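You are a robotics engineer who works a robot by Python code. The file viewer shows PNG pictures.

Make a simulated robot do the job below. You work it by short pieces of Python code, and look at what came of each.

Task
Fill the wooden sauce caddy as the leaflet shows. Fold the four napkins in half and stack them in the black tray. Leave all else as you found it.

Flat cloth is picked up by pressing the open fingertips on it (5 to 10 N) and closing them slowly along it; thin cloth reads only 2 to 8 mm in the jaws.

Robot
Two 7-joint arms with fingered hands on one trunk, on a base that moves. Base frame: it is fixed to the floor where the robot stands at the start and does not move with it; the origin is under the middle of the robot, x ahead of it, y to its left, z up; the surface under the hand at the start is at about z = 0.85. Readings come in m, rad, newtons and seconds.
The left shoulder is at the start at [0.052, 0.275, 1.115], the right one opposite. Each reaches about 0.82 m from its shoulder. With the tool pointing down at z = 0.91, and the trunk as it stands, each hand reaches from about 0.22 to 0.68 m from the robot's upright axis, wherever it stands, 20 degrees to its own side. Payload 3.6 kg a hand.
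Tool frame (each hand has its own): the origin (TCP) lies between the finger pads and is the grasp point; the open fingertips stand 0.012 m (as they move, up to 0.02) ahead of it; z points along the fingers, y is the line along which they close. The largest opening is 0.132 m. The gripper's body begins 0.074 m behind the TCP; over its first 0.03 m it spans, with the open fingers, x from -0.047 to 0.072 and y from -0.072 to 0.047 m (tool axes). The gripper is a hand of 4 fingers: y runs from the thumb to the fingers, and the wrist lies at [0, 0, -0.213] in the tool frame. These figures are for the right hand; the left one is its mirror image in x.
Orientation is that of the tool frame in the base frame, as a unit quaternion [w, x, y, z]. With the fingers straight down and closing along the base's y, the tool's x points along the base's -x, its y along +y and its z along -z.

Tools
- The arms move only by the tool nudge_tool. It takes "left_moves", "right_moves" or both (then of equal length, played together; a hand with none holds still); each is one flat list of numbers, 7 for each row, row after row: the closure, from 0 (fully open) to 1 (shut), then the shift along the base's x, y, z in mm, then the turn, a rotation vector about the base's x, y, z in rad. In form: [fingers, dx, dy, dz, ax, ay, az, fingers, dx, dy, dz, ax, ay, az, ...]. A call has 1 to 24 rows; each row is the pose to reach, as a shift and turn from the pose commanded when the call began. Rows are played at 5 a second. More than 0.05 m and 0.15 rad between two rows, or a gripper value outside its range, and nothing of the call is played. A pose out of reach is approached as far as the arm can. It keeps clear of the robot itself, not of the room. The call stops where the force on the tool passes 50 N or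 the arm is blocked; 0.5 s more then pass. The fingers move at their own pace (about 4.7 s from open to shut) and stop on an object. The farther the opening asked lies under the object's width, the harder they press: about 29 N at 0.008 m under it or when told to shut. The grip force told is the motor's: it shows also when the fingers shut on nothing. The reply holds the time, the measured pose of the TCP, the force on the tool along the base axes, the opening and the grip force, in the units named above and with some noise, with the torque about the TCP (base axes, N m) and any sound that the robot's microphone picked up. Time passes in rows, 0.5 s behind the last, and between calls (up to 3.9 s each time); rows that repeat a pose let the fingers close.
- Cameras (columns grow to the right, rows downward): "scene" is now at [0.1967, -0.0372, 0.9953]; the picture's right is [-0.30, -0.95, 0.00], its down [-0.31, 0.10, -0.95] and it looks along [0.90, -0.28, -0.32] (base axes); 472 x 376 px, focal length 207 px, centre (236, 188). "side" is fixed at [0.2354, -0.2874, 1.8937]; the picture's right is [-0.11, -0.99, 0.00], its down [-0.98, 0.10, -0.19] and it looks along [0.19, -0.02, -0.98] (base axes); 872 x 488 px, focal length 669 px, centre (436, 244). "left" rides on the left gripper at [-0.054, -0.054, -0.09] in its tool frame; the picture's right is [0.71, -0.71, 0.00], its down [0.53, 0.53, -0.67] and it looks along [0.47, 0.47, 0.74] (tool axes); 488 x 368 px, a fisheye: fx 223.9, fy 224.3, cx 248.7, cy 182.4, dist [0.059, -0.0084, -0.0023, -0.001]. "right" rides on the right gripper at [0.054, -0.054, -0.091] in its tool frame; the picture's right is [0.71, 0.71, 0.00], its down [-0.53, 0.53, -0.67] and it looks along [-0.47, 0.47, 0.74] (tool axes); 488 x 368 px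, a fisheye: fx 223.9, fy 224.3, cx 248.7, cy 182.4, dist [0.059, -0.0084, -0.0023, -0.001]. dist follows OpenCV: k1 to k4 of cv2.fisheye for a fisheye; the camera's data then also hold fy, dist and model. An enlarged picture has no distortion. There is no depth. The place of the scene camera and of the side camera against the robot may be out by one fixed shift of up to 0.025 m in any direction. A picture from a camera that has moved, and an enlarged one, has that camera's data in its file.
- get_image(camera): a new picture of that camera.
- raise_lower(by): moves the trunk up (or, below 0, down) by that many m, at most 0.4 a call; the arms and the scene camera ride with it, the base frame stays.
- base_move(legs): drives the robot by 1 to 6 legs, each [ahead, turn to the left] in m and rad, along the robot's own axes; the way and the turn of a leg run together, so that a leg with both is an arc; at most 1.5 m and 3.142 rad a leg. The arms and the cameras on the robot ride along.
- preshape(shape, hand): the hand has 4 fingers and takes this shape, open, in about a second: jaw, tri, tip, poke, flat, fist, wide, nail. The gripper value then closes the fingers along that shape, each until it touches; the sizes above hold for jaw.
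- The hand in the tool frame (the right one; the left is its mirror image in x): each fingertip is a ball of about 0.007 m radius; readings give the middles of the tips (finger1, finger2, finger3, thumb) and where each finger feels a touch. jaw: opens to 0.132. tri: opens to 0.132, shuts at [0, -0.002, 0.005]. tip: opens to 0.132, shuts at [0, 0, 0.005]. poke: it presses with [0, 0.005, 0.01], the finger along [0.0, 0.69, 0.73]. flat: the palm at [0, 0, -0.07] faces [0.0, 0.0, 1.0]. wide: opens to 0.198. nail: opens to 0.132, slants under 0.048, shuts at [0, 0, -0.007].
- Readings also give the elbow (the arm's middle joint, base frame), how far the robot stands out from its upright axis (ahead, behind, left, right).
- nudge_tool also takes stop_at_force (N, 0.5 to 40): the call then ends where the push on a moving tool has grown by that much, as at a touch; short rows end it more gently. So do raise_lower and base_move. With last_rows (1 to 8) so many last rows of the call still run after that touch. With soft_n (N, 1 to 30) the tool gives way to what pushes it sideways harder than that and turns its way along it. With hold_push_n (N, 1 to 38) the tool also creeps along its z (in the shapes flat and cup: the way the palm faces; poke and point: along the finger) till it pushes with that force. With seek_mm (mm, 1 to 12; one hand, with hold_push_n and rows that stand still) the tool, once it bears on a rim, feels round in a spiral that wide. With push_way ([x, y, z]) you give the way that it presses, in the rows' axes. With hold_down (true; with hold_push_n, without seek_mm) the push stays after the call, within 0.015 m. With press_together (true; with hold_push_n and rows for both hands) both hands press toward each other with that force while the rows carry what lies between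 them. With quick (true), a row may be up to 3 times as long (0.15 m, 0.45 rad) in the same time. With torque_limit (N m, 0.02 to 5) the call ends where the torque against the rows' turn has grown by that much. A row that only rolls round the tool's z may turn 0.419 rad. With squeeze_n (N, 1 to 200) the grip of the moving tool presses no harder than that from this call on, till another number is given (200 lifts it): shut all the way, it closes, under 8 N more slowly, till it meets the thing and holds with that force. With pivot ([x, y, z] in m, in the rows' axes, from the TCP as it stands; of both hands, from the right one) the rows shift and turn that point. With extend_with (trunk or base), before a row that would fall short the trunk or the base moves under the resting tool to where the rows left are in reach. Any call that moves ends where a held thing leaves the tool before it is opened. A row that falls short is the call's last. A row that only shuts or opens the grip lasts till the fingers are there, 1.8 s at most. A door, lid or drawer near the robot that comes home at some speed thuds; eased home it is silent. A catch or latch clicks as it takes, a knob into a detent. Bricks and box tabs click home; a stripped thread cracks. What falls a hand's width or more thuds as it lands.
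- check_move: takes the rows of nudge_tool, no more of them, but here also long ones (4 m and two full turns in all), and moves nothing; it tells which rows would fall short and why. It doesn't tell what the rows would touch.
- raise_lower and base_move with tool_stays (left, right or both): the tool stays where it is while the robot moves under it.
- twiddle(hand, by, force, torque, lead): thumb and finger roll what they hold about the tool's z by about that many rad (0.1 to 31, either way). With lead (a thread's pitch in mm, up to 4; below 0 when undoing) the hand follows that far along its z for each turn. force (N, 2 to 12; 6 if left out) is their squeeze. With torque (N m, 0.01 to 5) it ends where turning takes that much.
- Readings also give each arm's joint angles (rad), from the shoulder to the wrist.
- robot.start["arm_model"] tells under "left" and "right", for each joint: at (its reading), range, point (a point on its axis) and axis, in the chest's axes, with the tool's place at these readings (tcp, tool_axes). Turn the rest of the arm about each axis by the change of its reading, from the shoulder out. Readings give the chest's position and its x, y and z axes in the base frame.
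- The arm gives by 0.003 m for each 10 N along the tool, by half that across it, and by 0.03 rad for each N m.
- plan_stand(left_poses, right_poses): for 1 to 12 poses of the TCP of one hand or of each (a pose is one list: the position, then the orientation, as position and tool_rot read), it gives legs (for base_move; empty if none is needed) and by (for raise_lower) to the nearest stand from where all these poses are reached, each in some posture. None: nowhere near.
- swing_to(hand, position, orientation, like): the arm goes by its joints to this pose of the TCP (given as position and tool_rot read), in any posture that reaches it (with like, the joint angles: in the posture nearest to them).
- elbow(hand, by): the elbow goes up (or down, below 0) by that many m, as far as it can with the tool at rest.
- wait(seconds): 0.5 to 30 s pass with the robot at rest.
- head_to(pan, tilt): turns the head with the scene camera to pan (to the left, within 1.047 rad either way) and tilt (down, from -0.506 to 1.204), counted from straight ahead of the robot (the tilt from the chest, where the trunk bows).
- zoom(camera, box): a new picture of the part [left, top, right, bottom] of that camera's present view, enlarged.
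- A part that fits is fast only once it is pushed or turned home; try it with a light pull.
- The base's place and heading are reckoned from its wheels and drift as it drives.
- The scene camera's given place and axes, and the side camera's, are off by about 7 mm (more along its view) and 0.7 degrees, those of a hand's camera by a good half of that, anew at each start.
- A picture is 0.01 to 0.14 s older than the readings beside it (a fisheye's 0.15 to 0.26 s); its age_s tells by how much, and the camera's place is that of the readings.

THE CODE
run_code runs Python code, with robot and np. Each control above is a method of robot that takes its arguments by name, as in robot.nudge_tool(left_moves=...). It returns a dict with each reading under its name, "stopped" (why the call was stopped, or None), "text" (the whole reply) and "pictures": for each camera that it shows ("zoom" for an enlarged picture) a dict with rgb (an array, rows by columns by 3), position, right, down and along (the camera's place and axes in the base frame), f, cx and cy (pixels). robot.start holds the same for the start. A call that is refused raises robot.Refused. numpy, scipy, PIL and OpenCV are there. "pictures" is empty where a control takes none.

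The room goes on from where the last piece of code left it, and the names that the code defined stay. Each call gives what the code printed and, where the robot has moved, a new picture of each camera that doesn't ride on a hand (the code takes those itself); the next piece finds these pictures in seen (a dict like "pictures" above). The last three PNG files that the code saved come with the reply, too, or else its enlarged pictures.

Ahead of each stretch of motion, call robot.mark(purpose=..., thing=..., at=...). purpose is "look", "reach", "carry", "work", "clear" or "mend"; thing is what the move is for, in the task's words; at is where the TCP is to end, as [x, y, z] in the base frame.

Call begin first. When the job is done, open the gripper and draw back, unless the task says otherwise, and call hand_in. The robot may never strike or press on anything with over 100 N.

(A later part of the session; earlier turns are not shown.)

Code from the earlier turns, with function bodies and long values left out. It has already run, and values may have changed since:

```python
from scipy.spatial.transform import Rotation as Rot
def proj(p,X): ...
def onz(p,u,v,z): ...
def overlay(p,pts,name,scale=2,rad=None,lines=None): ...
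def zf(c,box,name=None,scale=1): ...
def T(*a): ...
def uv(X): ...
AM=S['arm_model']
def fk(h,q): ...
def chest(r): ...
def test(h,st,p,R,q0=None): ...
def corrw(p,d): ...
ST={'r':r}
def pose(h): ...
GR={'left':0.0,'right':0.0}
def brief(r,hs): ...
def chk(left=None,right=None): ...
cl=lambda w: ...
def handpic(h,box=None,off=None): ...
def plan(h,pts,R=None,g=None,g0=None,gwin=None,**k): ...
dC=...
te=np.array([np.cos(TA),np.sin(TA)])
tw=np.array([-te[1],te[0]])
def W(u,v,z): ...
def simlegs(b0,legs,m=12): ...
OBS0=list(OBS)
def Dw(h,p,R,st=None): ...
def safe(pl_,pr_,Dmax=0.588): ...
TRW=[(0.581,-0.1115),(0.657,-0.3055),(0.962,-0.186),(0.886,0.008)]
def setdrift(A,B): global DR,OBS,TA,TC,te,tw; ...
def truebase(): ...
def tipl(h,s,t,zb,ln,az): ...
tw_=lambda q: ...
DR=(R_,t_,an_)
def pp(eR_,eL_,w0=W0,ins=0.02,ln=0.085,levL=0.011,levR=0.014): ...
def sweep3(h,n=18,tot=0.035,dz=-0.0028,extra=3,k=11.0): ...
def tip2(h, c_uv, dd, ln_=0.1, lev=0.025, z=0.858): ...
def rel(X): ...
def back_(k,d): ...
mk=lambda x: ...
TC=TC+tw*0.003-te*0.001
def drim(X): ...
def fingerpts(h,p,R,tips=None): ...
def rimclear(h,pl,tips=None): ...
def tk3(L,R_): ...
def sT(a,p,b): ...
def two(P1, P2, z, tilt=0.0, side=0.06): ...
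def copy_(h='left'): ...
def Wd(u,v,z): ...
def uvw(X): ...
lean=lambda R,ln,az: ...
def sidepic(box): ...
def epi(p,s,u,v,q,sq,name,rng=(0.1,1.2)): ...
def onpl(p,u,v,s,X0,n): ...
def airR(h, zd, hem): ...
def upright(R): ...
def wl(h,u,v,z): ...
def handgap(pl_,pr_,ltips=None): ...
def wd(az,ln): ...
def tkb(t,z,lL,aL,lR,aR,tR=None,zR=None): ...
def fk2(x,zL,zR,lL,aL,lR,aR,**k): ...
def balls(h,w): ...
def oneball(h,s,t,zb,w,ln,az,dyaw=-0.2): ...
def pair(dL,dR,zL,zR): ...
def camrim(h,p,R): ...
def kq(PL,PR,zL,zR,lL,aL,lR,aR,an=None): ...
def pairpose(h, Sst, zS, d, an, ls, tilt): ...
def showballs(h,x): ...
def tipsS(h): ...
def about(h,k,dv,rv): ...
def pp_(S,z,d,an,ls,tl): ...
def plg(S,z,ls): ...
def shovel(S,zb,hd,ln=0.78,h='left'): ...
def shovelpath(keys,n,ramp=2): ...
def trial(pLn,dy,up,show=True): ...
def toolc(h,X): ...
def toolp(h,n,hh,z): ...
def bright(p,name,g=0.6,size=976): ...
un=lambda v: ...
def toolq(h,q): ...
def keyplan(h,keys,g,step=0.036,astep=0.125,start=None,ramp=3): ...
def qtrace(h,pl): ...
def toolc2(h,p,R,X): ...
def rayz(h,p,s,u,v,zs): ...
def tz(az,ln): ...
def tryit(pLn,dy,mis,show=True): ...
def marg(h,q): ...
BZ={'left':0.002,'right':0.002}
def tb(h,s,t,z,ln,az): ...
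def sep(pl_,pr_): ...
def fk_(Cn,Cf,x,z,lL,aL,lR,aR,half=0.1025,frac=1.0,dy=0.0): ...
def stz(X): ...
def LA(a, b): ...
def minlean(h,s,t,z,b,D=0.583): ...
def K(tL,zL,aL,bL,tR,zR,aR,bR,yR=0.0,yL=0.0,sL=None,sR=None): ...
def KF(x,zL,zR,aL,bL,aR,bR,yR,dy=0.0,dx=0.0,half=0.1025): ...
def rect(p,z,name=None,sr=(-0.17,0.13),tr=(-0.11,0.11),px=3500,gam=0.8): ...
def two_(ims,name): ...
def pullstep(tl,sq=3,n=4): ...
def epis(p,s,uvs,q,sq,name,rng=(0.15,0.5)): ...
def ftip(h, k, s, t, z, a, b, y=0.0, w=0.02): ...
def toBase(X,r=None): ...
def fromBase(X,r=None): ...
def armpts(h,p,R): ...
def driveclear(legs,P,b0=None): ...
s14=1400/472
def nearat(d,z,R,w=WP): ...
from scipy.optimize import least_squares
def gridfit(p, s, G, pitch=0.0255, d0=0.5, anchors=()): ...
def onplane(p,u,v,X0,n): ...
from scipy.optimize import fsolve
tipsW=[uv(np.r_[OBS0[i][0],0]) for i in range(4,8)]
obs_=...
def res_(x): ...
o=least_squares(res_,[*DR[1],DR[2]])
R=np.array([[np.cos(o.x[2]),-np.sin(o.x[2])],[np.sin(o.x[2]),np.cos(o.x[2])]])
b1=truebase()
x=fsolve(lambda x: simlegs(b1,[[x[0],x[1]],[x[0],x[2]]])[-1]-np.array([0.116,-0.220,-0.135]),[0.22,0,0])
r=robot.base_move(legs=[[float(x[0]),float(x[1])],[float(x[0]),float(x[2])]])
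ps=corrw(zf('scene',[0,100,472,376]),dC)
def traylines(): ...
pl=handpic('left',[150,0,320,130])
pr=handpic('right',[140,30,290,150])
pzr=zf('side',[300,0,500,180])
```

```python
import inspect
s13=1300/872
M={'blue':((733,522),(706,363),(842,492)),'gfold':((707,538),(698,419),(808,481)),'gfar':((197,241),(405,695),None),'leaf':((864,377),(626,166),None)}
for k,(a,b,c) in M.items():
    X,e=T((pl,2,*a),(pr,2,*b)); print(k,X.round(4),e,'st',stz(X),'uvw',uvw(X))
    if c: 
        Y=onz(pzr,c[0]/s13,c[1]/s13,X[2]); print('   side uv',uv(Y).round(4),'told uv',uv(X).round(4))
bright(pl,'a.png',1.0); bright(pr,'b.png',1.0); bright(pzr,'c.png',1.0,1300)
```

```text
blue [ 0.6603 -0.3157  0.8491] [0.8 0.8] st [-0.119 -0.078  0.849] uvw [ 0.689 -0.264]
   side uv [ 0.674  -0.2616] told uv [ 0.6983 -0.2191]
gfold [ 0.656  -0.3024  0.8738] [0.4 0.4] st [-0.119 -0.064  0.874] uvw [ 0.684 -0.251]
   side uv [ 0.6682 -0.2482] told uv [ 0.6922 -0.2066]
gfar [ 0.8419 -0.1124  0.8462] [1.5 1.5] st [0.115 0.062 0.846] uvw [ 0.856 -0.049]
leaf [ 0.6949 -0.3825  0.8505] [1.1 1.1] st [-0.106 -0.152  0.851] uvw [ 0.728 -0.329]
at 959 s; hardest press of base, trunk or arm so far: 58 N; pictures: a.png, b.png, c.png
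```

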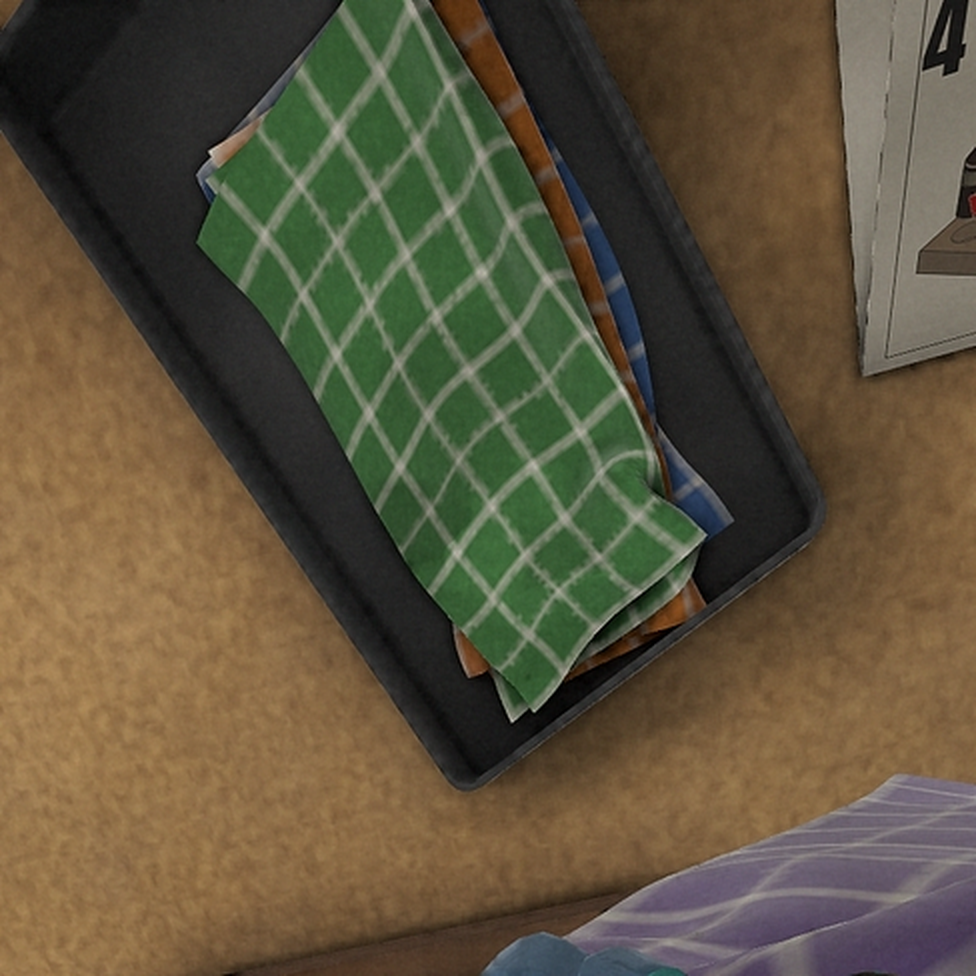

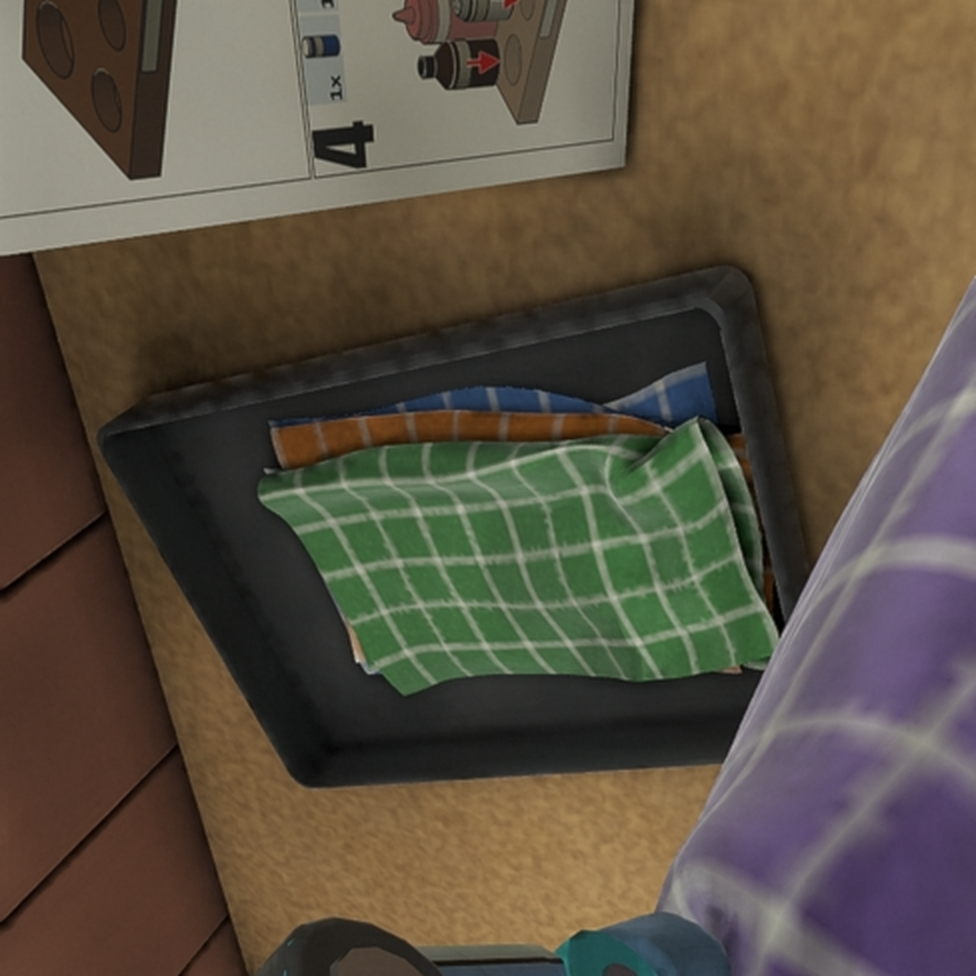

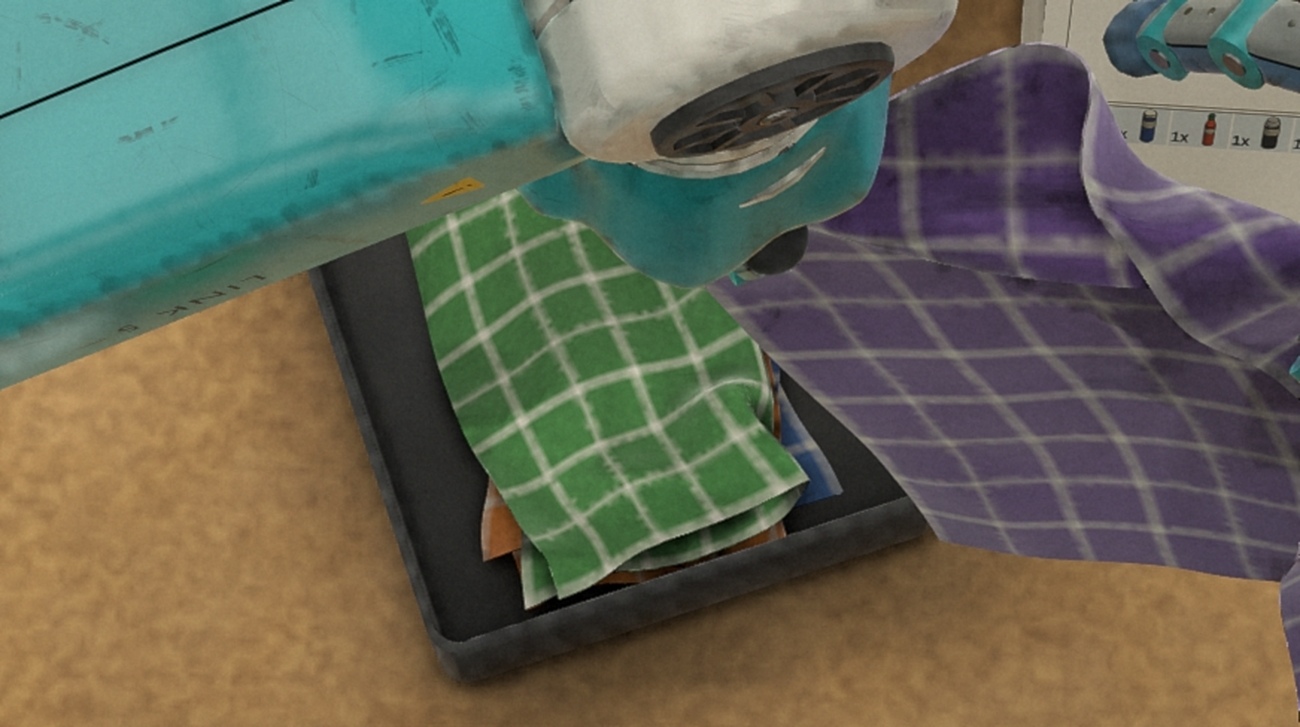

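```python
def mkR(a): return np.array([[np.cos(a),-np.sin(a)],[np.sin(a),np.cos(a)]])
def tw_(x,u,v,z): return W(*(mkR(x[2])@np.array([u,v])+x[:2]),z)
Mm=[((733,522),(706,363),(842,492),0.856),((707,538),(698,419),(808,481),0.882),((534,713),None,(560,598),0.875),((513,722),None,(526,609),0.868),((468,678),None,(484,561),0.865)]
# rim outer-edge pixels (cam, px, edge idx): edges 0: near, 1: right(-t), 2: far, 3: left(+t)
Ed=[(pr,(715,266),1),(pr,(400,343),1),(pr,(150,394),1),(pr,(130,500),2),(pr,(280,761),2),(pr,(340,788),3),(pr,(700,765),3),(pr,(760,330),0),(pr,(800,560),0),
    (pl,(815,470),1),(pl,(590,25),1),(pl,(430,762),3),(pl,(20,155),3),(pl,(500,782),0),(pl,(800,553),0)]
def res(x):
    out=[]
    for i,(a,b,c,z0) in enumerate(Mm):
        z=x[3+i]; w=uv(onz(pzr,c[0]/s13,c[1]/s13,z)); X=tw_(x,*w,z)
        for p,q in((pl,a),(pr,b)):
            if q: out+=list((proj(p,X)*2-np.array(q))/4)
        out.append((z-z0)/0.004)
    for p,q,e in Ed:
        A=proj(p,tw_(x,*TRW[e],0.889))*2; B=proj(p,tw_(x,*TRW[(e+1)%4],0.889))*2; d=un(B-A); out.append(np.cross(d,np.array(q)-A)/6)
    return np.array(out)
s_=least_squares(res,np.r_[0.01,-0.005,0.07,[m[3] for m in Mm]],loss='soft_l1'); x=s_.x; print(x.round(4),s_.fun.round(1))
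setdrift(TRW,[mkR(x[2])@np.array(w)+x[:2] for w in TRW])
TE3=W(*(TC+te),0)-W(*TC,0); TW3=W(*(TC+tw),0)-W(*TC,0); sAZ=np.arctan2(te[1],te[0]); st=chest(ST['r'])
print(TE3,sAZ, toBase(W(*TC,0.87)))
```

```text
[0.0113 0.0018 0.0587 0.8536 0.877  0.877  0.8691 0.8619] [ 0.4  0.4 -0.8  0.3 -0.6  0.1  0.4 -0.4  0.6 -1.2  0.6 -0.7  0.5  0.2 -0.3  0.3  0.8  1.4 -0.8  3.3  1.8  2.2  1.4  1.5  1.   0.7  3.8  2.5  0.1
 -0.5  1.3  1.3  0.5 -0.7]
rot 0.0587 TC [ 0.7902 -0.1015] res [[0.0, 0.0], [0.0, 0.0], [0.0, 0.0], [0.0, 0.0]]
true base [ 0.1142 -0.2238 -0.1078]
[0.9583 0.2858 0.    ] 0.4317089419497952 [0.6454 0.1454 0.87  ]
at 959 s; hardest press of base, trunk or arm so far: 58 N; pictures: none, as the robot has not moved
```

```python
overlay(pl,None,'a.png',2,lines=traylines()); rect(pl,0.875,'b.png',sr=(-0.18,0.17),tr=(-0.12,0.12),px=2500)
pc=robot.get_image(camera='scene')['pictures']['scene']; bright(pc,'c.png',0.8)
for i,(a,b,c,z0) in enumerate(Mm): print(stz(onz(pl,a[0]/2,a[1]/2,x[3+i])))
print(stz(onz(pl,197/2,241/2,0.86)))
for h in('left','right'): print(h,pose(h)[0].round(3),pose(h)[1].as_matrix().round(2).T,np.round(ST['r'][h+'_joint angles'],2))
```

```text
[-0.132 -0.069  0.854]
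[-0.133 -0.055  0.877]
[-0.148  0.053  0.877]
[-0.145  0.066  0.869]
[-0.115  0.075  0.862]
[0.094 0.071 0.86 ]
left [ 0.573 -0.268  1.296] [[-0.85 -0.44 -0.28]
 [-0.43  0.9  -0.09]
 [ 0.29  0.04 -0.95]] [ 2.3   0.61 -1.46  1.21 -1.16  1.76  0.16]
right [ 0.527 -0.427  1.321] [[-0.62 -0.73 -0.28]
 [-0.74  0.67 -0.1 ]
 [ 0.26  0.15 -0.95]] [ 2.2   0.91 -1.32  1.39 -1.04  1.67  1.6 ]
at 959 s; hardest press of base, trunk or arm so far: 58 N; pictures: a.png, b.png, c.png
```

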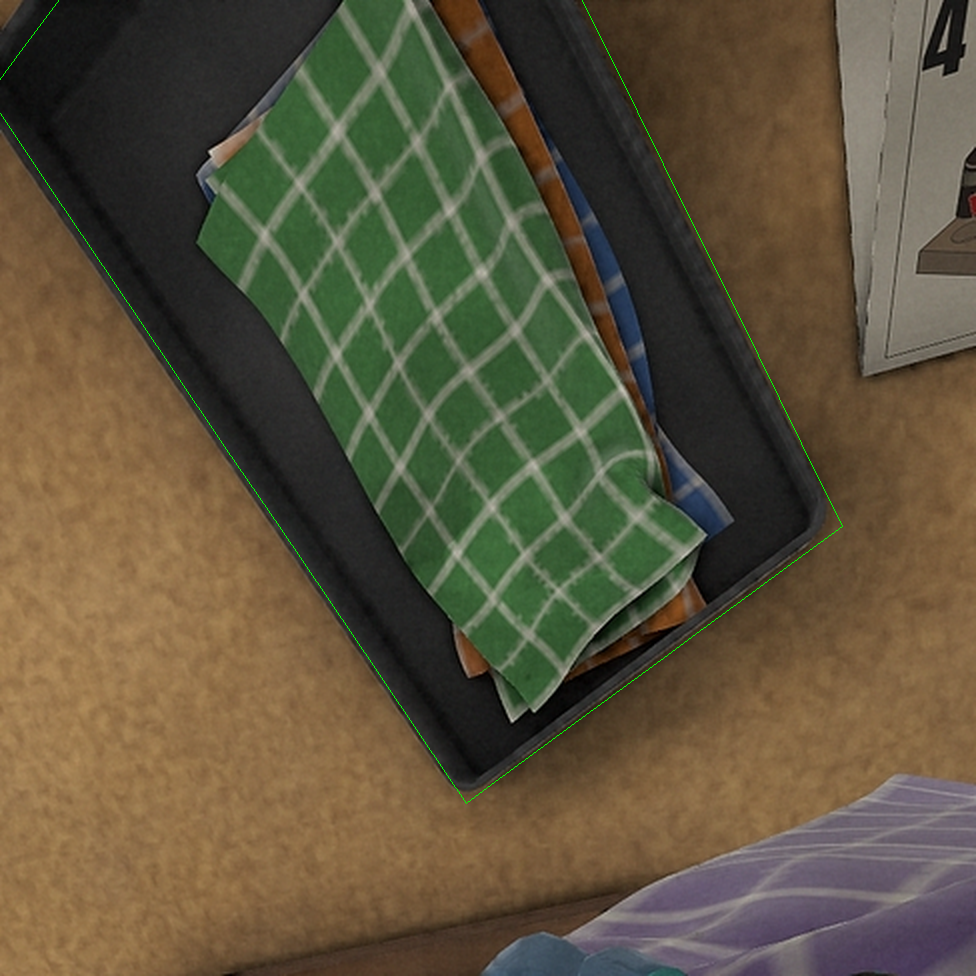

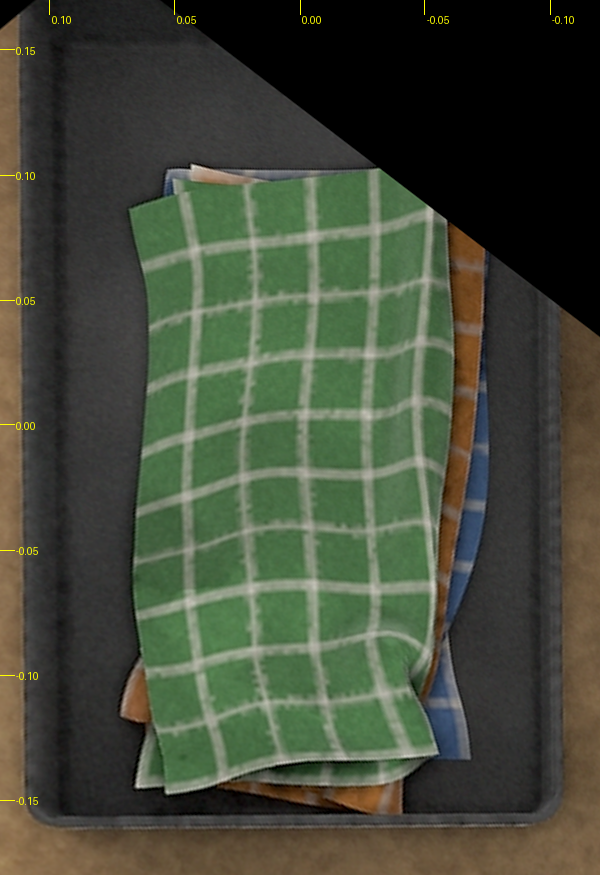

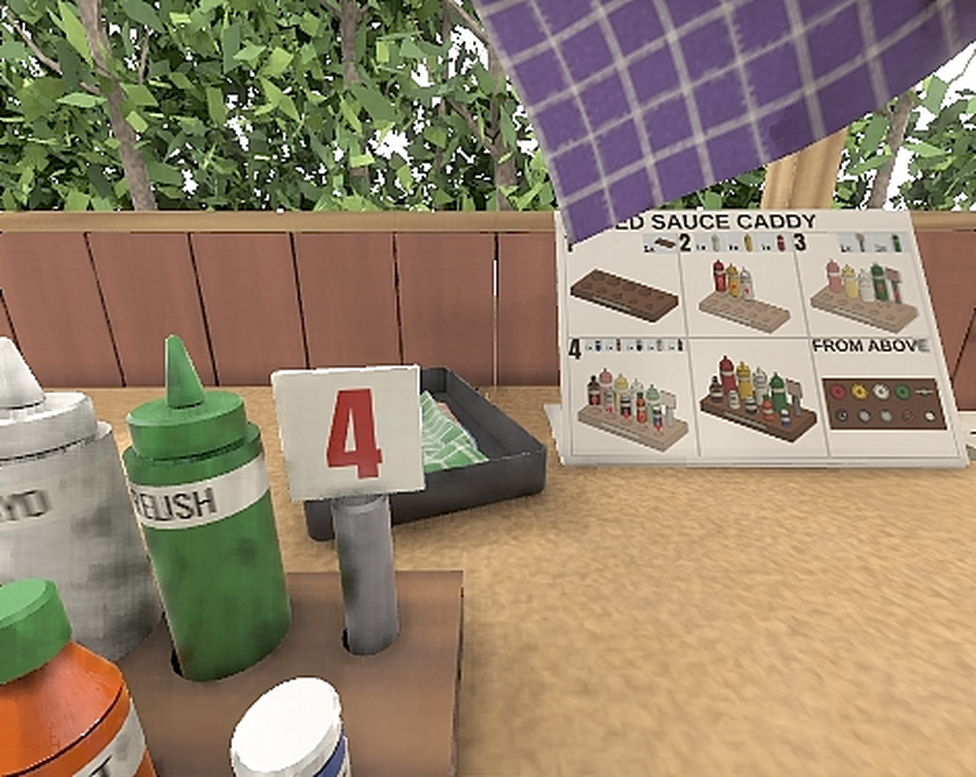

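```python
BZ['left']=0.008; SL=0.094; SR=-0.108
Cn=np.array([-0.135,0.06]);Cf=np.array([0.12,0.06])
ks=[K(0.060,1.13,0.39,-0.05,0.052,1.11,0.34,0.46,0.4),K(.054,1.105,.38,-.05,.045,1.082,.32,.42,.4),K(.032,1.086,.41,-.12,.022,1.063,.28,.33,.42),K(-.020,1.042,.45,-.28,-.033,1.020,.27,.08,.5,sL=.092,sR=-.105),
KF(-0.137,.975,.954,.56,-.40,.22,-.15,.35,.006,dx=-.012,half=.0985),KF(-.097,.951,.933,.46,-.40,.20,-.03,.15,.006,dx=-.012,half=.0985),KF(-.029,.893,.905,.31,-.42,.34,.15,0,.008,dx=-.014)]
for k in ks: print(round(Dw('left',k[0],k[1]),3),round(Dw('right',k[2],k[3]),3))
```

```text
0.6 0.565
0.599 0.565
0.595 0.571
0.592 0.572
0.603 0.587
0.594 0.593
0.593 0.57
at 959 s; hardest press of base, trunk or arm so far: 58 N; pictures: none, as the robot has not moved
```

```python
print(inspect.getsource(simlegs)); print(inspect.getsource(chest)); print(ST['r']['text'])
def st_after(d,turn):
    x,y,h=ST['r']['robot x, y, heading']; c,Rc=chest(ST['r']); Rz=Rot.from_rotvec([0,0,turn]); o=np.array([x,y,0])
    return (o+Rz.apply(c-o)+d*np.array([np.cos(h+turn/2),np.sin(h+turn/2),0]),Rz*Rc)
for d,turn in((0,0),(0.015,0),(0.02,0),(0.015,-0.015),(0.018,-0.01)):
    s2=st_after(d,turn); print(d,turn,[round(Dw('left',k[0],k[1],s2),3) for k in ks],[round(Dw('right',k[2],k[3],s2),3) for k in ks])
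```

```text
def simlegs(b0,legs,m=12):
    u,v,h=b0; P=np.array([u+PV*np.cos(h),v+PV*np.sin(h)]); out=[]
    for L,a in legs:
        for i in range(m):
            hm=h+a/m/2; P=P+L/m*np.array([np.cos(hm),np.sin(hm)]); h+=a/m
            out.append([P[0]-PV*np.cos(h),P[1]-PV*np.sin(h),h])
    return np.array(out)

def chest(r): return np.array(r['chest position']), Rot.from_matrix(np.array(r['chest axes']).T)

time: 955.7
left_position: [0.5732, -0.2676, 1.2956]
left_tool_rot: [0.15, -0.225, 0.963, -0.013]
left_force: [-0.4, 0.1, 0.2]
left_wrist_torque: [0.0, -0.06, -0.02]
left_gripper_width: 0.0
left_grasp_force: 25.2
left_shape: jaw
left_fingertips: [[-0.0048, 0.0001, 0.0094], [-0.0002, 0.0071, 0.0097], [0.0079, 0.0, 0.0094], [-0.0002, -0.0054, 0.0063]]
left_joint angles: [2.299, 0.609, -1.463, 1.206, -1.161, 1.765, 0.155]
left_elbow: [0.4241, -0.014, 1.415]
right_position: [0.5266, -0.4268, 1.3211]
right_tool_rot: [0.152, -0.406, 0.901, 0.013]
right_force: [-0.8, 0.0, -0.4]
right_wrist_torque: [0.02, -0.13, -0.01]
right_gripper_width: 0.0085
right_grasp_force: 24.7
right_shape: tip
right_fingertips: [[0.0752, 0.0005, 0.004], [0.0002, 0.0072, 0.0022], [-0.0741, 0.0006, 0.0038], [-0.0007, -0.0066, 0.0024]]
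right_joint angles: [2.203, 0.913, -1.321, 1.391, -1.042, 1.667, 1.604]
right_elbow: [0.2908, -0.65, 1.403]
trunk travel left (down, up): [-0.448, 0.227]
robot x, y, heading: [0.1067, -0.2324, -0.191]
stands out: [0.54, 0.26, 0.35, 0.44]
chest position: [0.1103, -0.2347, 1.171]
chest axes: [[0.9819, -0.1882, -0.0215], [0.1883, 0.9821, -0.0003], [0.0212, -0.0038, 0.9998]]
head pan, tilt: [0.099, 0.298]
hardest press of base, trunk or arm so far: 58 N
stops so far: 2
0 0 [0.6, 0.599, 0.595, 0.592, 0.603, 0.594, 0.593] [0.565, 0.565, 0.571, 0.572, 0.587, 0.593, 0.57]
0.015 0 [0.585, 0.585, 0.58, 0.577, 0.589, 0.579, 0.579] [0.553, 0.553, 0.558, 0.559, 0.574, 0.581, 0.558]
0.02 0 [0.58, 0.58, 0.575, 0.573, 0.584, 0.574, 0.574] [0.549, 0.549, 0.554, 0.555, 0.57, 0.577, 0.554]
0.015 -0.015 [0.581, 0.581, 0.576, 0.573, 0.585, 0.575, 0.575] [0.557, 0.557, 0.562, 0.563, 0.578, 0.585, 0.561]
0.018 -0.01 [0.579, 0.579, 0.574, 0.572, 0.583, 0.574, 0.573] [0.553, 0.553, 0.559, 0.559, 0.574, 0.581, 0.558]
at 959 s; hardest press of base, trunk or arm so far: 58 N; pictures: none, as the robot has not moved
```

```python
robot.mark(purpose='carry',thing='purple napkin',at=[0.589,-0.272,1.296])
r=robot.base_move(legs=[[0.017,-0.005]]); ST['r']=r; print(r['robot x, y, heading'],r['stopped'],truebase())
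st=chest(ST['r']); print([round(Dw('left',k[0],k[1]),3) for k in ks],[round(Dw('right',k[2],k[3]),3) for k in ks])
for h in('left','right'): print(h,pose(h)[0].round(3),r[h+'_force'],r[h+'_gripper_width'])
pl=handpic('left'); pr=handpic('right'); overlay(pl,None,'a.png',2,lines=traylines()); overlay(pr,None,'b.png',2,lines=traylines())
```

```text
[0.1224, -0.2362, -0.193] None [ 0.1302 -0.2263 -0.1098]
[0.581, 0.581, 0.576, 0.574, 0.585, 0.576, 0.575] [0.552, 0.552, 0.558, 0.559, 0.573, 0.58, 0.557]
left [ 0.59  -0.273  1.296] [-0.3, 0.2, 0.6] 0.0
right [ 0.543 -0.432  1.321] [-0.4, -0.2, -0.5] 0.0085
at 961 s; hardest press of base, trunk or arm so far: 58 N; pictures: scene, side, a.png, b.png
```

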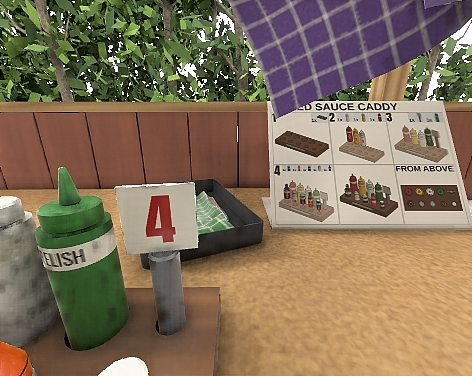

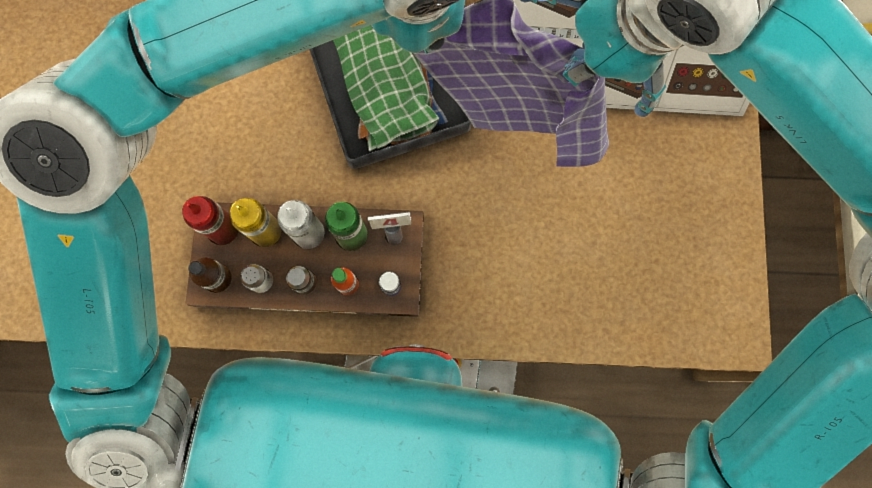

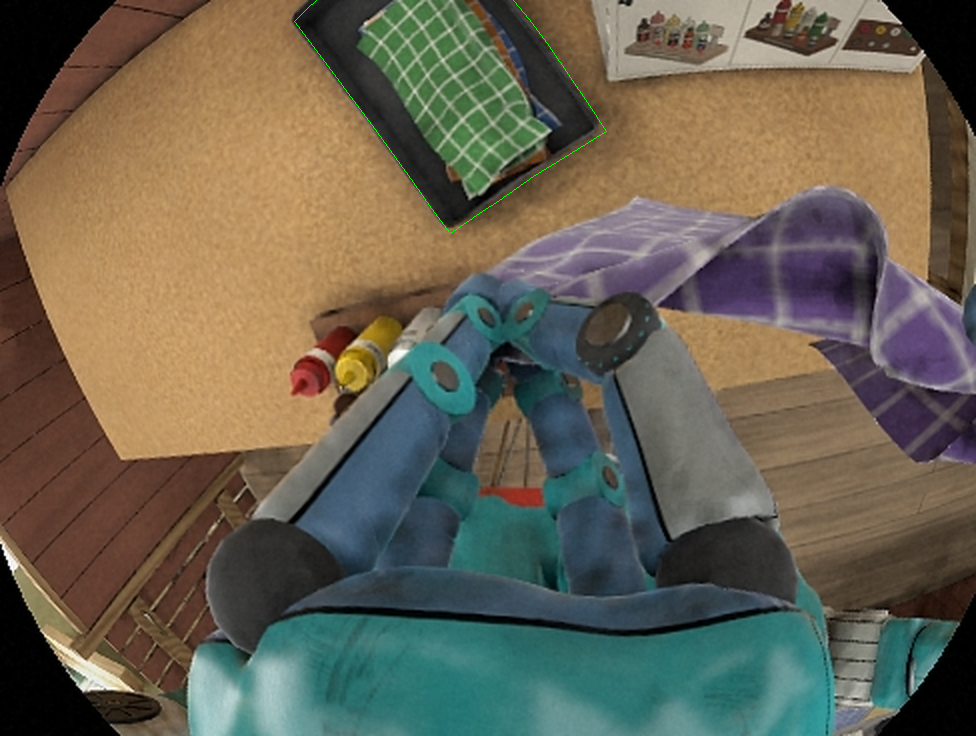

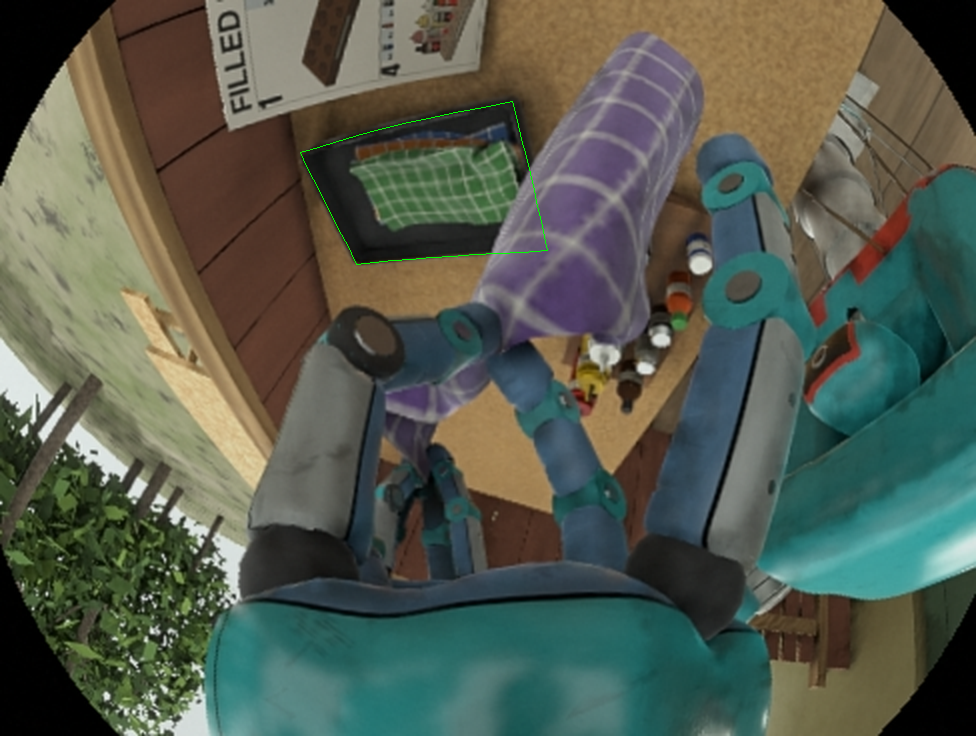

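```python
dh=0.023
RLd=airR('left',tz(1.08+dh,0.66),tz(1.08+dh,0.66-np.pi/2)); PLd=fromBase([0.506,0.143,1.305]); print(PLd,uvw(PLd))
RRa=airR('right',tz(0.7+dh,np.pi/2-0.2),[0.3,0.15,0.93]); Apred=PLd+[-0.059,-0.031,-0.226]
Pw=Apred+[-0.028,-0.003,0.030]-0.045*RRa.apply([0,0,1]); print(Pw,uvw(Pw))
p0,R0=pose('right'); rv=(RRa*R0.inv()).as_rotvec(); print(rv,np.linalg.norm(rv))
open_t=[[0.073,0,.005],[0,.073,.005],[-.073,0,.005],[0,-.073,.005]]
for ex in (0,0.25,0.45):
    Rm=Rot.from_rotvec([0,0,-ex])*Rot.from_rotvec(rv*0.5)*R0; Pm=(p0+Pw)/2+[-0.01,-0.04,0.0]
    pr_=keyplan('right',[(Pm,Rm),(Pw,RRa)],cl(0.046),step=0.03,astep=0.12); n=len(pr_)
    pl_=plan('left',[PLd],RLd,1.0,n=n)
    q=qtrace('right',pr_); print(ex,n,q[:,5].round(2),q[-1].round(2),np.abs(np.diff(q[:,:7],axis=0)).max(0).round(2),q[:,7].max().round(4)); print(handgap(pl_,pr_))
print(qtrace('left',pl_)[-1].round(2)); safe(pl_,pr_)
pa,Ra=pose('left'); 
print(min(np.linalg.norm(x-y) for x in fingerpts('right',p0,R0,open_t) for y in fingerpts('left',pa,Ra)))
```

```text
[ 0.6464 -0.1929  1.305 ] [ 0.649 -0.14 ]
[ 0.5264 -0.2561  1.1179] [ 0.534 -0.213]
[ 0.3803 -1.028   0.4494] 1.1846154855482736
0 14 [1.62 1.54 1.42 1.27 1.14 1.01 0.9  0.83 0.83 0.87 0.92 1.01 1.09 1.12] [ 0.9   0.43 -0.83  2.33 -2.81  1.12  1.64  0.    0.02] [0.3  0.2  0.23 0.16 0.29 0.14 0.35] 0.0042
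[0.045 0.047 0.051 0.058 0.061 0.063 0.07  0.079 0.09  0.103 0.118 0.131 0.141 0.146]
0.25 14 [1.62 1.53 1.41 1.27 1.16 1.08 1.05 1.07 1.08 1.09 1.1  1.14 1.14 1.13] [ 0.88  0.41 -0.81  2.33 -2.81  1.13  1.61  0.    0.02] [0.43 0.16 0.34 0.18 0.26 0.13 0.47] 0.0061
[0.045 0.046 0.05  0.057 0.063 0.065 0.07  0.078 0.089 0.102 0.118 0.132 0.141 0.146]
0.45 16 [1.63 1.56 1.46 1.36 1.27 1.22 1.2  1.21 1.23 1.24 1.23 1.21 1.23 1.2  1.17 1.14] [ 0.86  0.39 -0.79  2.33 -2.81  1.14  1.57  0.    0.01] [0.45 0.17 0.36 0.16 0.23 0.1  0.47] 0.0139
[0.045 0.047 0.05  0.055 0.062 0.069 0.069 0.072 0.079 0.088 0.099 0.111 0.124 0.135 0.142 0.146]
[ 2.42  0.4  -2.    0.88 -1.14  1.96 -0.43  0.    0.  ]
left Dmax 0.569 q2min 0.4 clear [0.319 0.276 0.406 0.327] g 1.0 1.0
right Dmax 0.492 q2min 0.39 clear [0.076 0.064 0.15  0.163] g 0.65 0.65
right hand would fall short: row 14 (row 14: joint 5 at its end (1 is at the shoulder); short by 0.013 m and 0.087 rad; another posture of the arm reaches the last pose; with extend_with the robot looks for a place from which the rows are in reach)
0.06490651627852542
at 962 s; hardest press of base, trunk or arm so far: 58 N; pictures: scene, side
```

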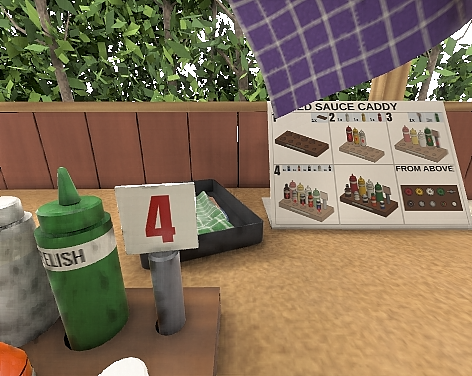

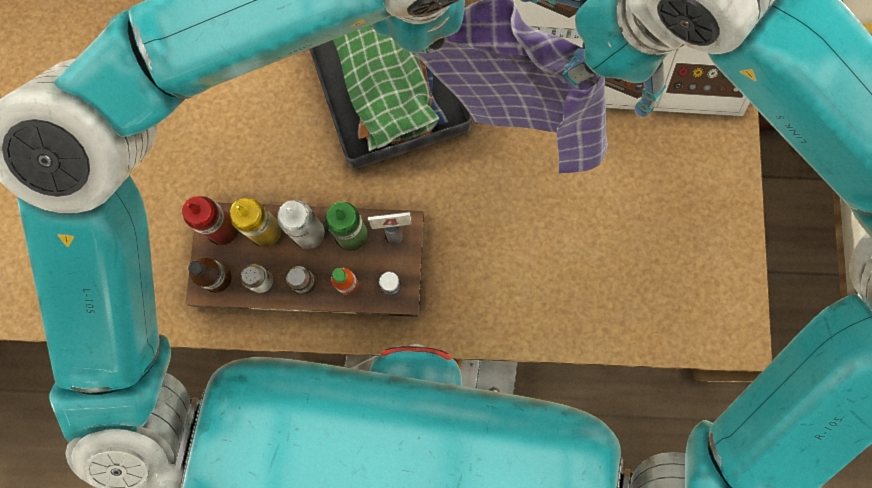

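```python
print(np.round(AM['right']['range'],2))
zd=RRa.apply([0,0,1]); Pwait=Apred+[-0.028,-0.003,0.030]
for ex in (0,0.2,0.45):
  for back in (0.02,0.0):
    Pw=Pwait-back*zd
    Rm=Rot.from_rotvec([0,0,-ex])*Rot.from_rotvec(rv*0.5)*R0; Pm=(p0+Pw)/2+[0.0,-0.04,0.0]
    pr_=keyplan('right',[(Pm,Rm),(Pw,RRa)],cl(0.046),step=0.03,astep=0.12); pr_+=[(cl(0.046),Pwait+zd*f,RRa) for f in(0.02,0.04,0.058)]
    q=qtrace('right',pr_); print(ex,back,len(pr_),q[:,4].round(2),q[:,5].round(2),q[-1].round(2),q[:,7].max().round(4)); chk(None,pr_)
```

```text
[[-1.15  2.97]
 [-0.4   2.57]
 [-2.57  2.57]
 [ 0.03  2.51]
 [-2.86  2.86]
 [-2.01  2.01]
 [-3.    3.  ]]
0 0.02 17 [-1.06 -1.09 -1.15 -1.24 -1.36 -1.52 -1.73 -2.01 -2.29 -2.54 -2.75 -2.81 -2.81 -2.81 -2.81 -2.81 -2.81] [1.62 1.54 1.41 1.26 1.12 0.99 0.88 0.82 0.82 0.86 0.9  0.99 1.06 1.1  1.05 1.03 1.  ] [ 0.84  0.08 -0.73  1.92 -2.81  1.    1.31  0.01  0.06] 0.01
right hand would fall short: row 17 (row 17: joint 5 at its end (1 is at the shoulder); short by 0.011 m and 0.0 rad; another posture of the arm reaches the last pose; with extend_with the robot looks for a place from which the rows are in reach)
0 0.0 17 [-1.06 -1.09 -1.15 -1.25 -1.37 -1.54 -1.77 -2.05 -2.32 -2.56 -2.76 -2.81 -2.81 -2.81 -2.81 -2.81 -2.81] [1.62 1.53 1.4  1.25 1.11 0.97 0.86 0.81 0.82 0.85 0.89 0.98 1.04 1.07 1.06 1.03 1.  ] [ 0.84  0.08 -0.72  1.92 -2.81  1.    1.31  0.01  0.06] 0.01
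right hand would fall short: row 17 (row 17: joint 5 at its end (1 is at the shoulder); short by 0.011 m and 0.0 rad; another posture of the arm reaches the last pose; with extend_with the robot looks for a place from which the rows are in reach)
0.2 0.02 17 [-1.06 -1.11 -1.18 -1.3  -1.46 -1.67 -1.93 -2.19 -2.43 -2.64 -2.81 -2.81 -2.81 -2.81 -2.81 -2.81 -2.81] [1.62 1.53 1.41 1.27 1.14 1.05 1.   0.99 1.01 1.02 1.02 1.09 1.1  1.1  1.06 1.03 1.  ] [ 0.84  0.08 -0.73  1.92 -2.81  1.    1.31  0.01  0.06] 0.01
right hand would fall short: row 17 (row 17: joint 5 at its end (1 is at the shoulder); short by 0.011 m and 0.0 rad; another posture of the arm reaches the last pose; with extend_with the robot looks for a place from which the rows are in reach)
0.2 0.0 17 [-1.06 -1.11 -1.19 -1.31 -1.48 -1.69 -1.94 -2.2  -2.43 -2.65 -2.81 -2.81 -2.81 -2.81 -2.81 -2.81 -2.81] [1.62 1.53 1.4  1.26 1.14 1.04 0.99 0.99 1.   1.01 1.01 1.07 1.07 1.08 1.06 1.03 1.  ] [ 0.83  0.08 -0.72  1.92 -2.81  1.    1.3   0.01  0.06] 0.01
right hand would fall short: row 17 (row 17: joint 5 at its end (1 is at the shoulder); short by 0.011 m and 0.0 rad; another posture of the arm reaches the last pose; with extend_with the robot looks for a place from which the rows are in reach)
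0.45 0.02 19 [-1.06 -1.11 -1.19 -1.3  -1.46 -1.65 -1.87 -2.1  -2.31 -2.5  -2.68 -2.81 -2.81 -2.81 -2.81 -2.81 -2.81 -2.81 -2.81] [1.63 1.56 1.46 1.35 1.26 1.2  1.18 1.19 1.21 1.21 1.2  1.18 1.19 1.16 1.13 1.12 1.06 1.03 1.  ] [ 0.83  0.08 -0.72  1.92 -2.81  1.    1.3   0.01  0.06] 0.0163
right hand would fall short: row 13, 14, 15, 16, 17, 18, 19 (row 13: joint 5 at its end (1 is at the shoulder); short by 0.007 m and 0.035 rad; another posture of the arm reaches the last pose; with extend_with the robot looks for a place from which the rows are in reach)
0.45 0.0 19 [-1.06 -1.11 -1.19 -1.31 -1.47 -1.66 -1.87 -2.1  -2.31 -2.51 -2.68 -2.81 -2.81 -2.81 -2.81 -2.81 -2.81 -2.81 -2.81] [1.63 1.56 1.46 1.35 1.26 1.19 1.17 1.18 1.19 1.2  1.18 1.15 1.16 1.13 1.1  1.09 1.07 1.04 1.  ] [ 0.83  0.08 -0.72  1.92 -2.81  1.    1.3   0.01  0.06] 0.0181
right hand would fall short: row 13, 14, 15, 16, 17, 18, 19 (row 13: joint 5 at its end (1 is at the shoulder); short by 0.008 m and 0.052 rad; another posture of the arm reaches the last pose; with extend_with the robot looks for a place from which the rows are in reach)
at 962 s; hardest press of base, trunk or arm so far: 58 N; pictures: scene, side
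```

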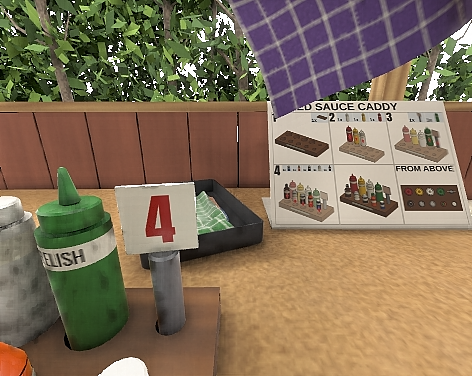

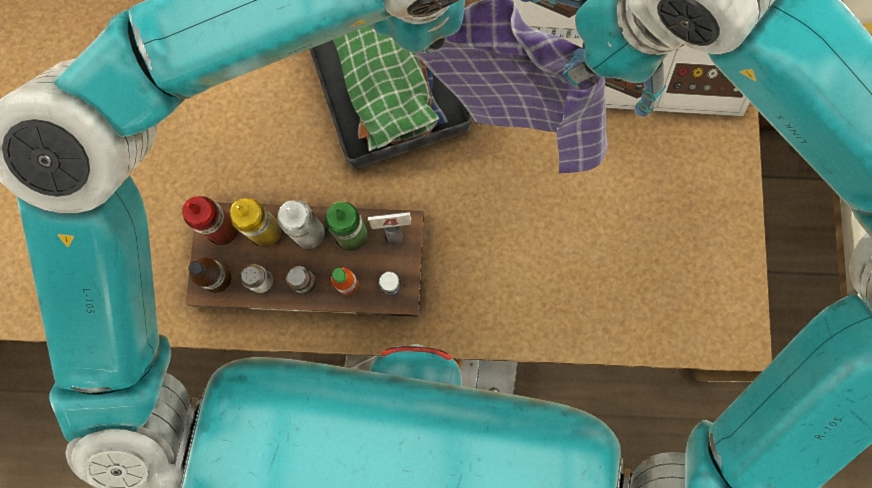

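```python
st=chest(ST['r'])
Pp=Pwait+zd*0.058
def fam(h,P,R,seeds=60):
    rng=np.random.default_rng(0); lo,hi=np.array(AM[h]['range']).T; out=[]
    for i in range(seeds):
        q,e,er=test(h,st,P,R,rng.uniform(lo+0.1,hi-0.1))
        if e<0.001 and er<0.01: out.append(np.r_[q,(st[1].apply(fk(h,q)[2])+st[0])[3]])
    out=np.array(out); return out[np.argsort(out[:,-1])]
o=fam('right',Pp,RRa); print(o[o[:,5]>-0.3].round(2)); print(o[o[:,5]<=-0.3].round(2)[::3])
```

```text
[]
[[ 0.55 -0.35 -0.43  1.91  0.22 -1.14 -2.45  0.27 -0.42  0.93]
 [ 0.55 -0.35 -0.43  1.91  0.22 -1.14 -2.45  0.27 -0.42  0.93]
 [ 0.6  -0.26 -0.48  1.91  0.24 -1.11 -2.33  0.28 -0.44  0.93]
 [ 1.43  0.48 -1.33  1.94  0.11 -0.83 -0.83  0.41 -0.61  1.15]
 [ 2.26  0.31 -2.17  1.93 -0.22 -0.89  0.48  0.37 -0.49  1.37]]
at 962 s; hardest press of base, trunk or arm so far: 58 N; pictures: none, as the robot has not moved
```

```python
robot.mark(purpose='clear',thing='purple napkin',at=list(pose('right')[0].round(3)))
r=robot.nudge_tool(right_moves=[x for i in range(3) for x in (cl(0.03),0,-2*(i+1),2*(i+1),0,0,0)]); ST['r']=r; GR['right']=cl(0.03); brief(r,['right'])
r=robot.preshape(shape='jaw',hand='right'); ST['r']=r; GR['right']=0.0; brief(r,['left','right']); print(r['right_fingertips'])
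pl=handpic('left'); pr=handpic('right'); bright(pl,'a.png',0.8); bright(pr,'b.png',0.8)
```

```text
right t 963.5 pos [0.5438, -0.4386, 1.3265] zdir [ 0.264  0.144 -0.954] yaw 0.827 F [-0.3, -0.2, -0.6] w 0.0306 grip 0.0 q [2.208, 0.918, -1.318, 1.372, -1.04, 1.682, 1.587]
right joints allow a turn about the tool's z of: [1.571, -4.712]
hardest press of base, trunk or arm so far: 58 N
stops so far: 2
left t 964.5 pos [0.5912, -0.2735, 1.2949] zdir [ 0.295  0.042 -0.955] yaw 0.44 F [-0.3, 0.3, 0.5] w 0.0 grip 25.3 q [2.299, 0.609, -1.463, 1.204, -1.162, 1.765, 0.155]
right t 964.5 pos [0.5439, -0.4388, 1.3269] zdir [ 0.265  0.144 -0.953] yaw 0.826 F [-0.5, -0.1, -0.5] w 0.1312 grip 0.1 q [2.208, 0.916, -1.319, 1.37, -1.04, 1.684, 1.585]
hardest press of base, trunk or arm so far: 58 N
stops so far: 2
[[0.0705, -0.0003, 0.008], [0.0005, 0.0705, 0.006], [-0.0686, 0.0005, 0.0081], [0.0001, -0.0721, 0.006]]
at 965 s; hardest press of base, trunk or arm so far: 58 N; pictures: scene, side, a.png, b.png
```

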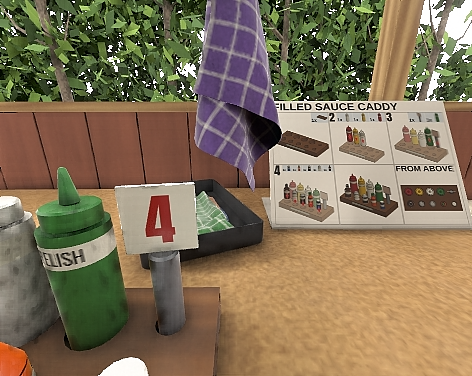

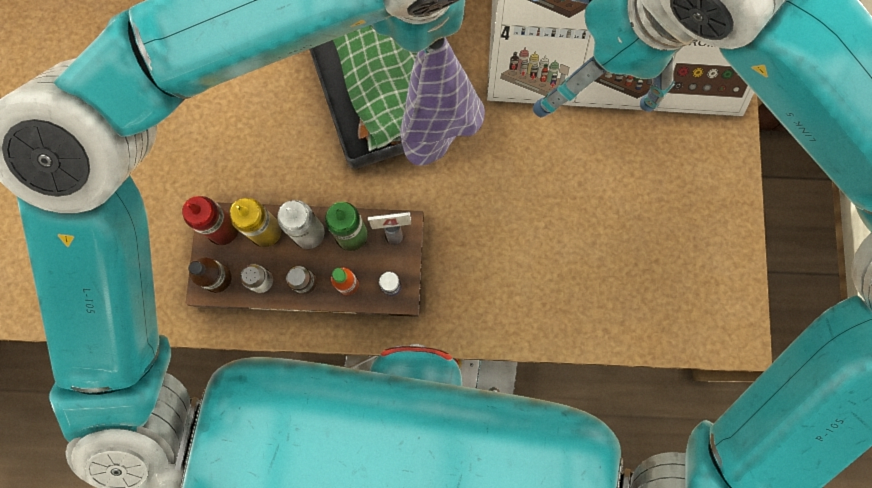

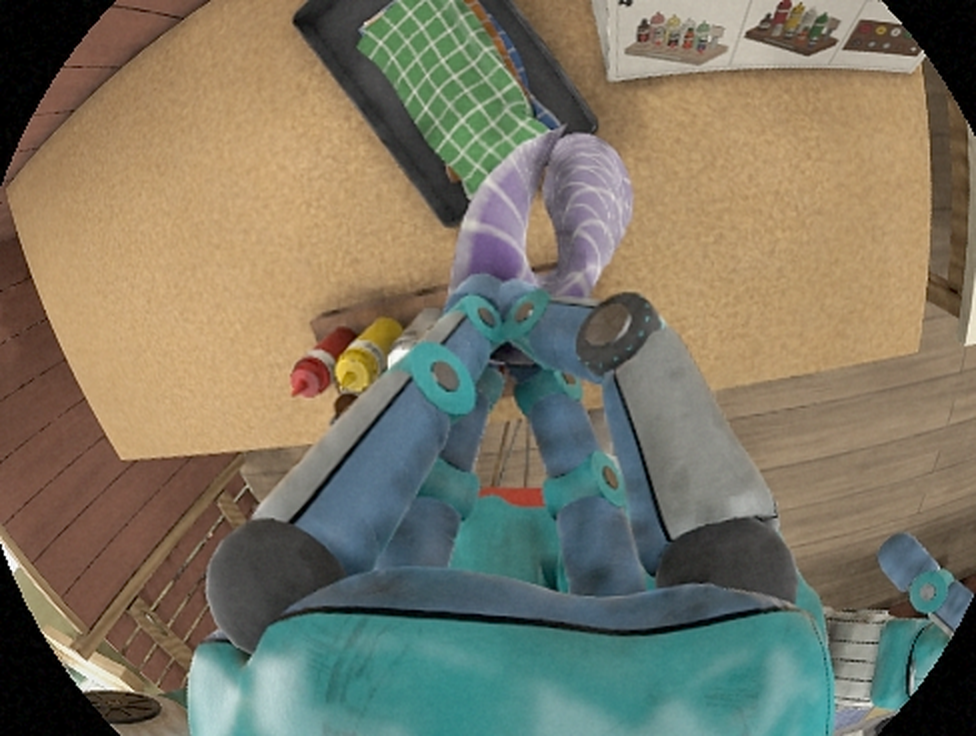

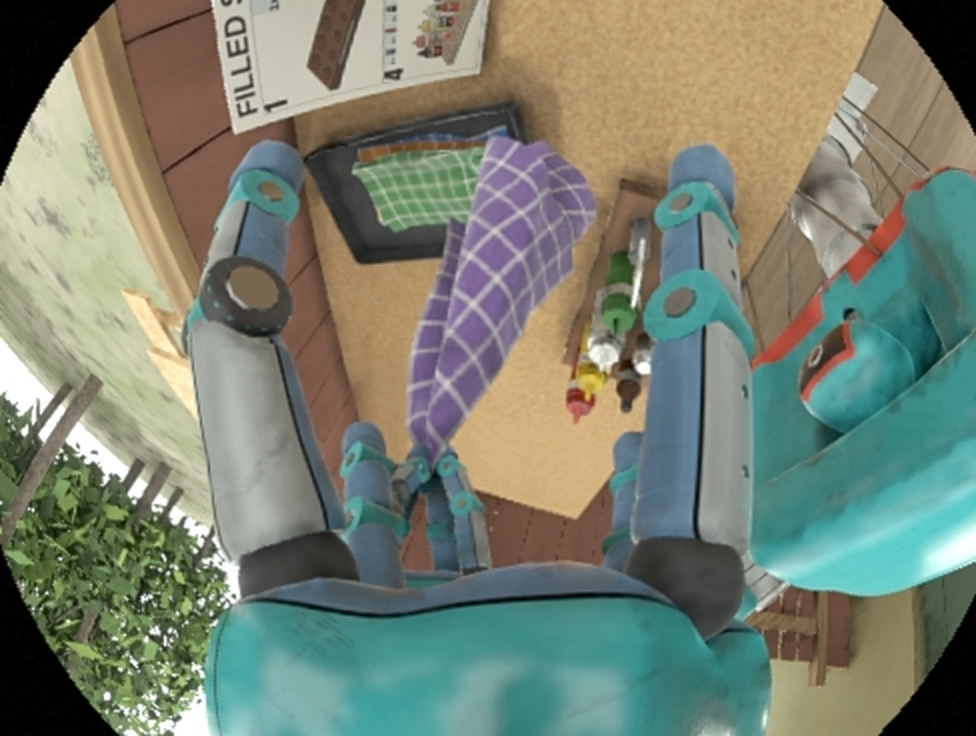

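```python
pr=handpic('right',[190,50,370,250]); pl=handpic('left',[190,40,350,180]); pc=corrw(zf('scene',[150,0,350,200]),dC)
bright(pl,'a.png',0.7); bright(pr,'b.png',0.7); bright(pc,'c.png',0.7); print(pl['rgb'].shape,pr['rgb'].shape,pc['rgb'].shape)
```

```text
(488, 488, 3) (488, 488, 3) (376, 472, 3)
at 970 s; hardest press of base, trunk or arm so far: 58 N; pictures: a.png, b.png, c.png
```

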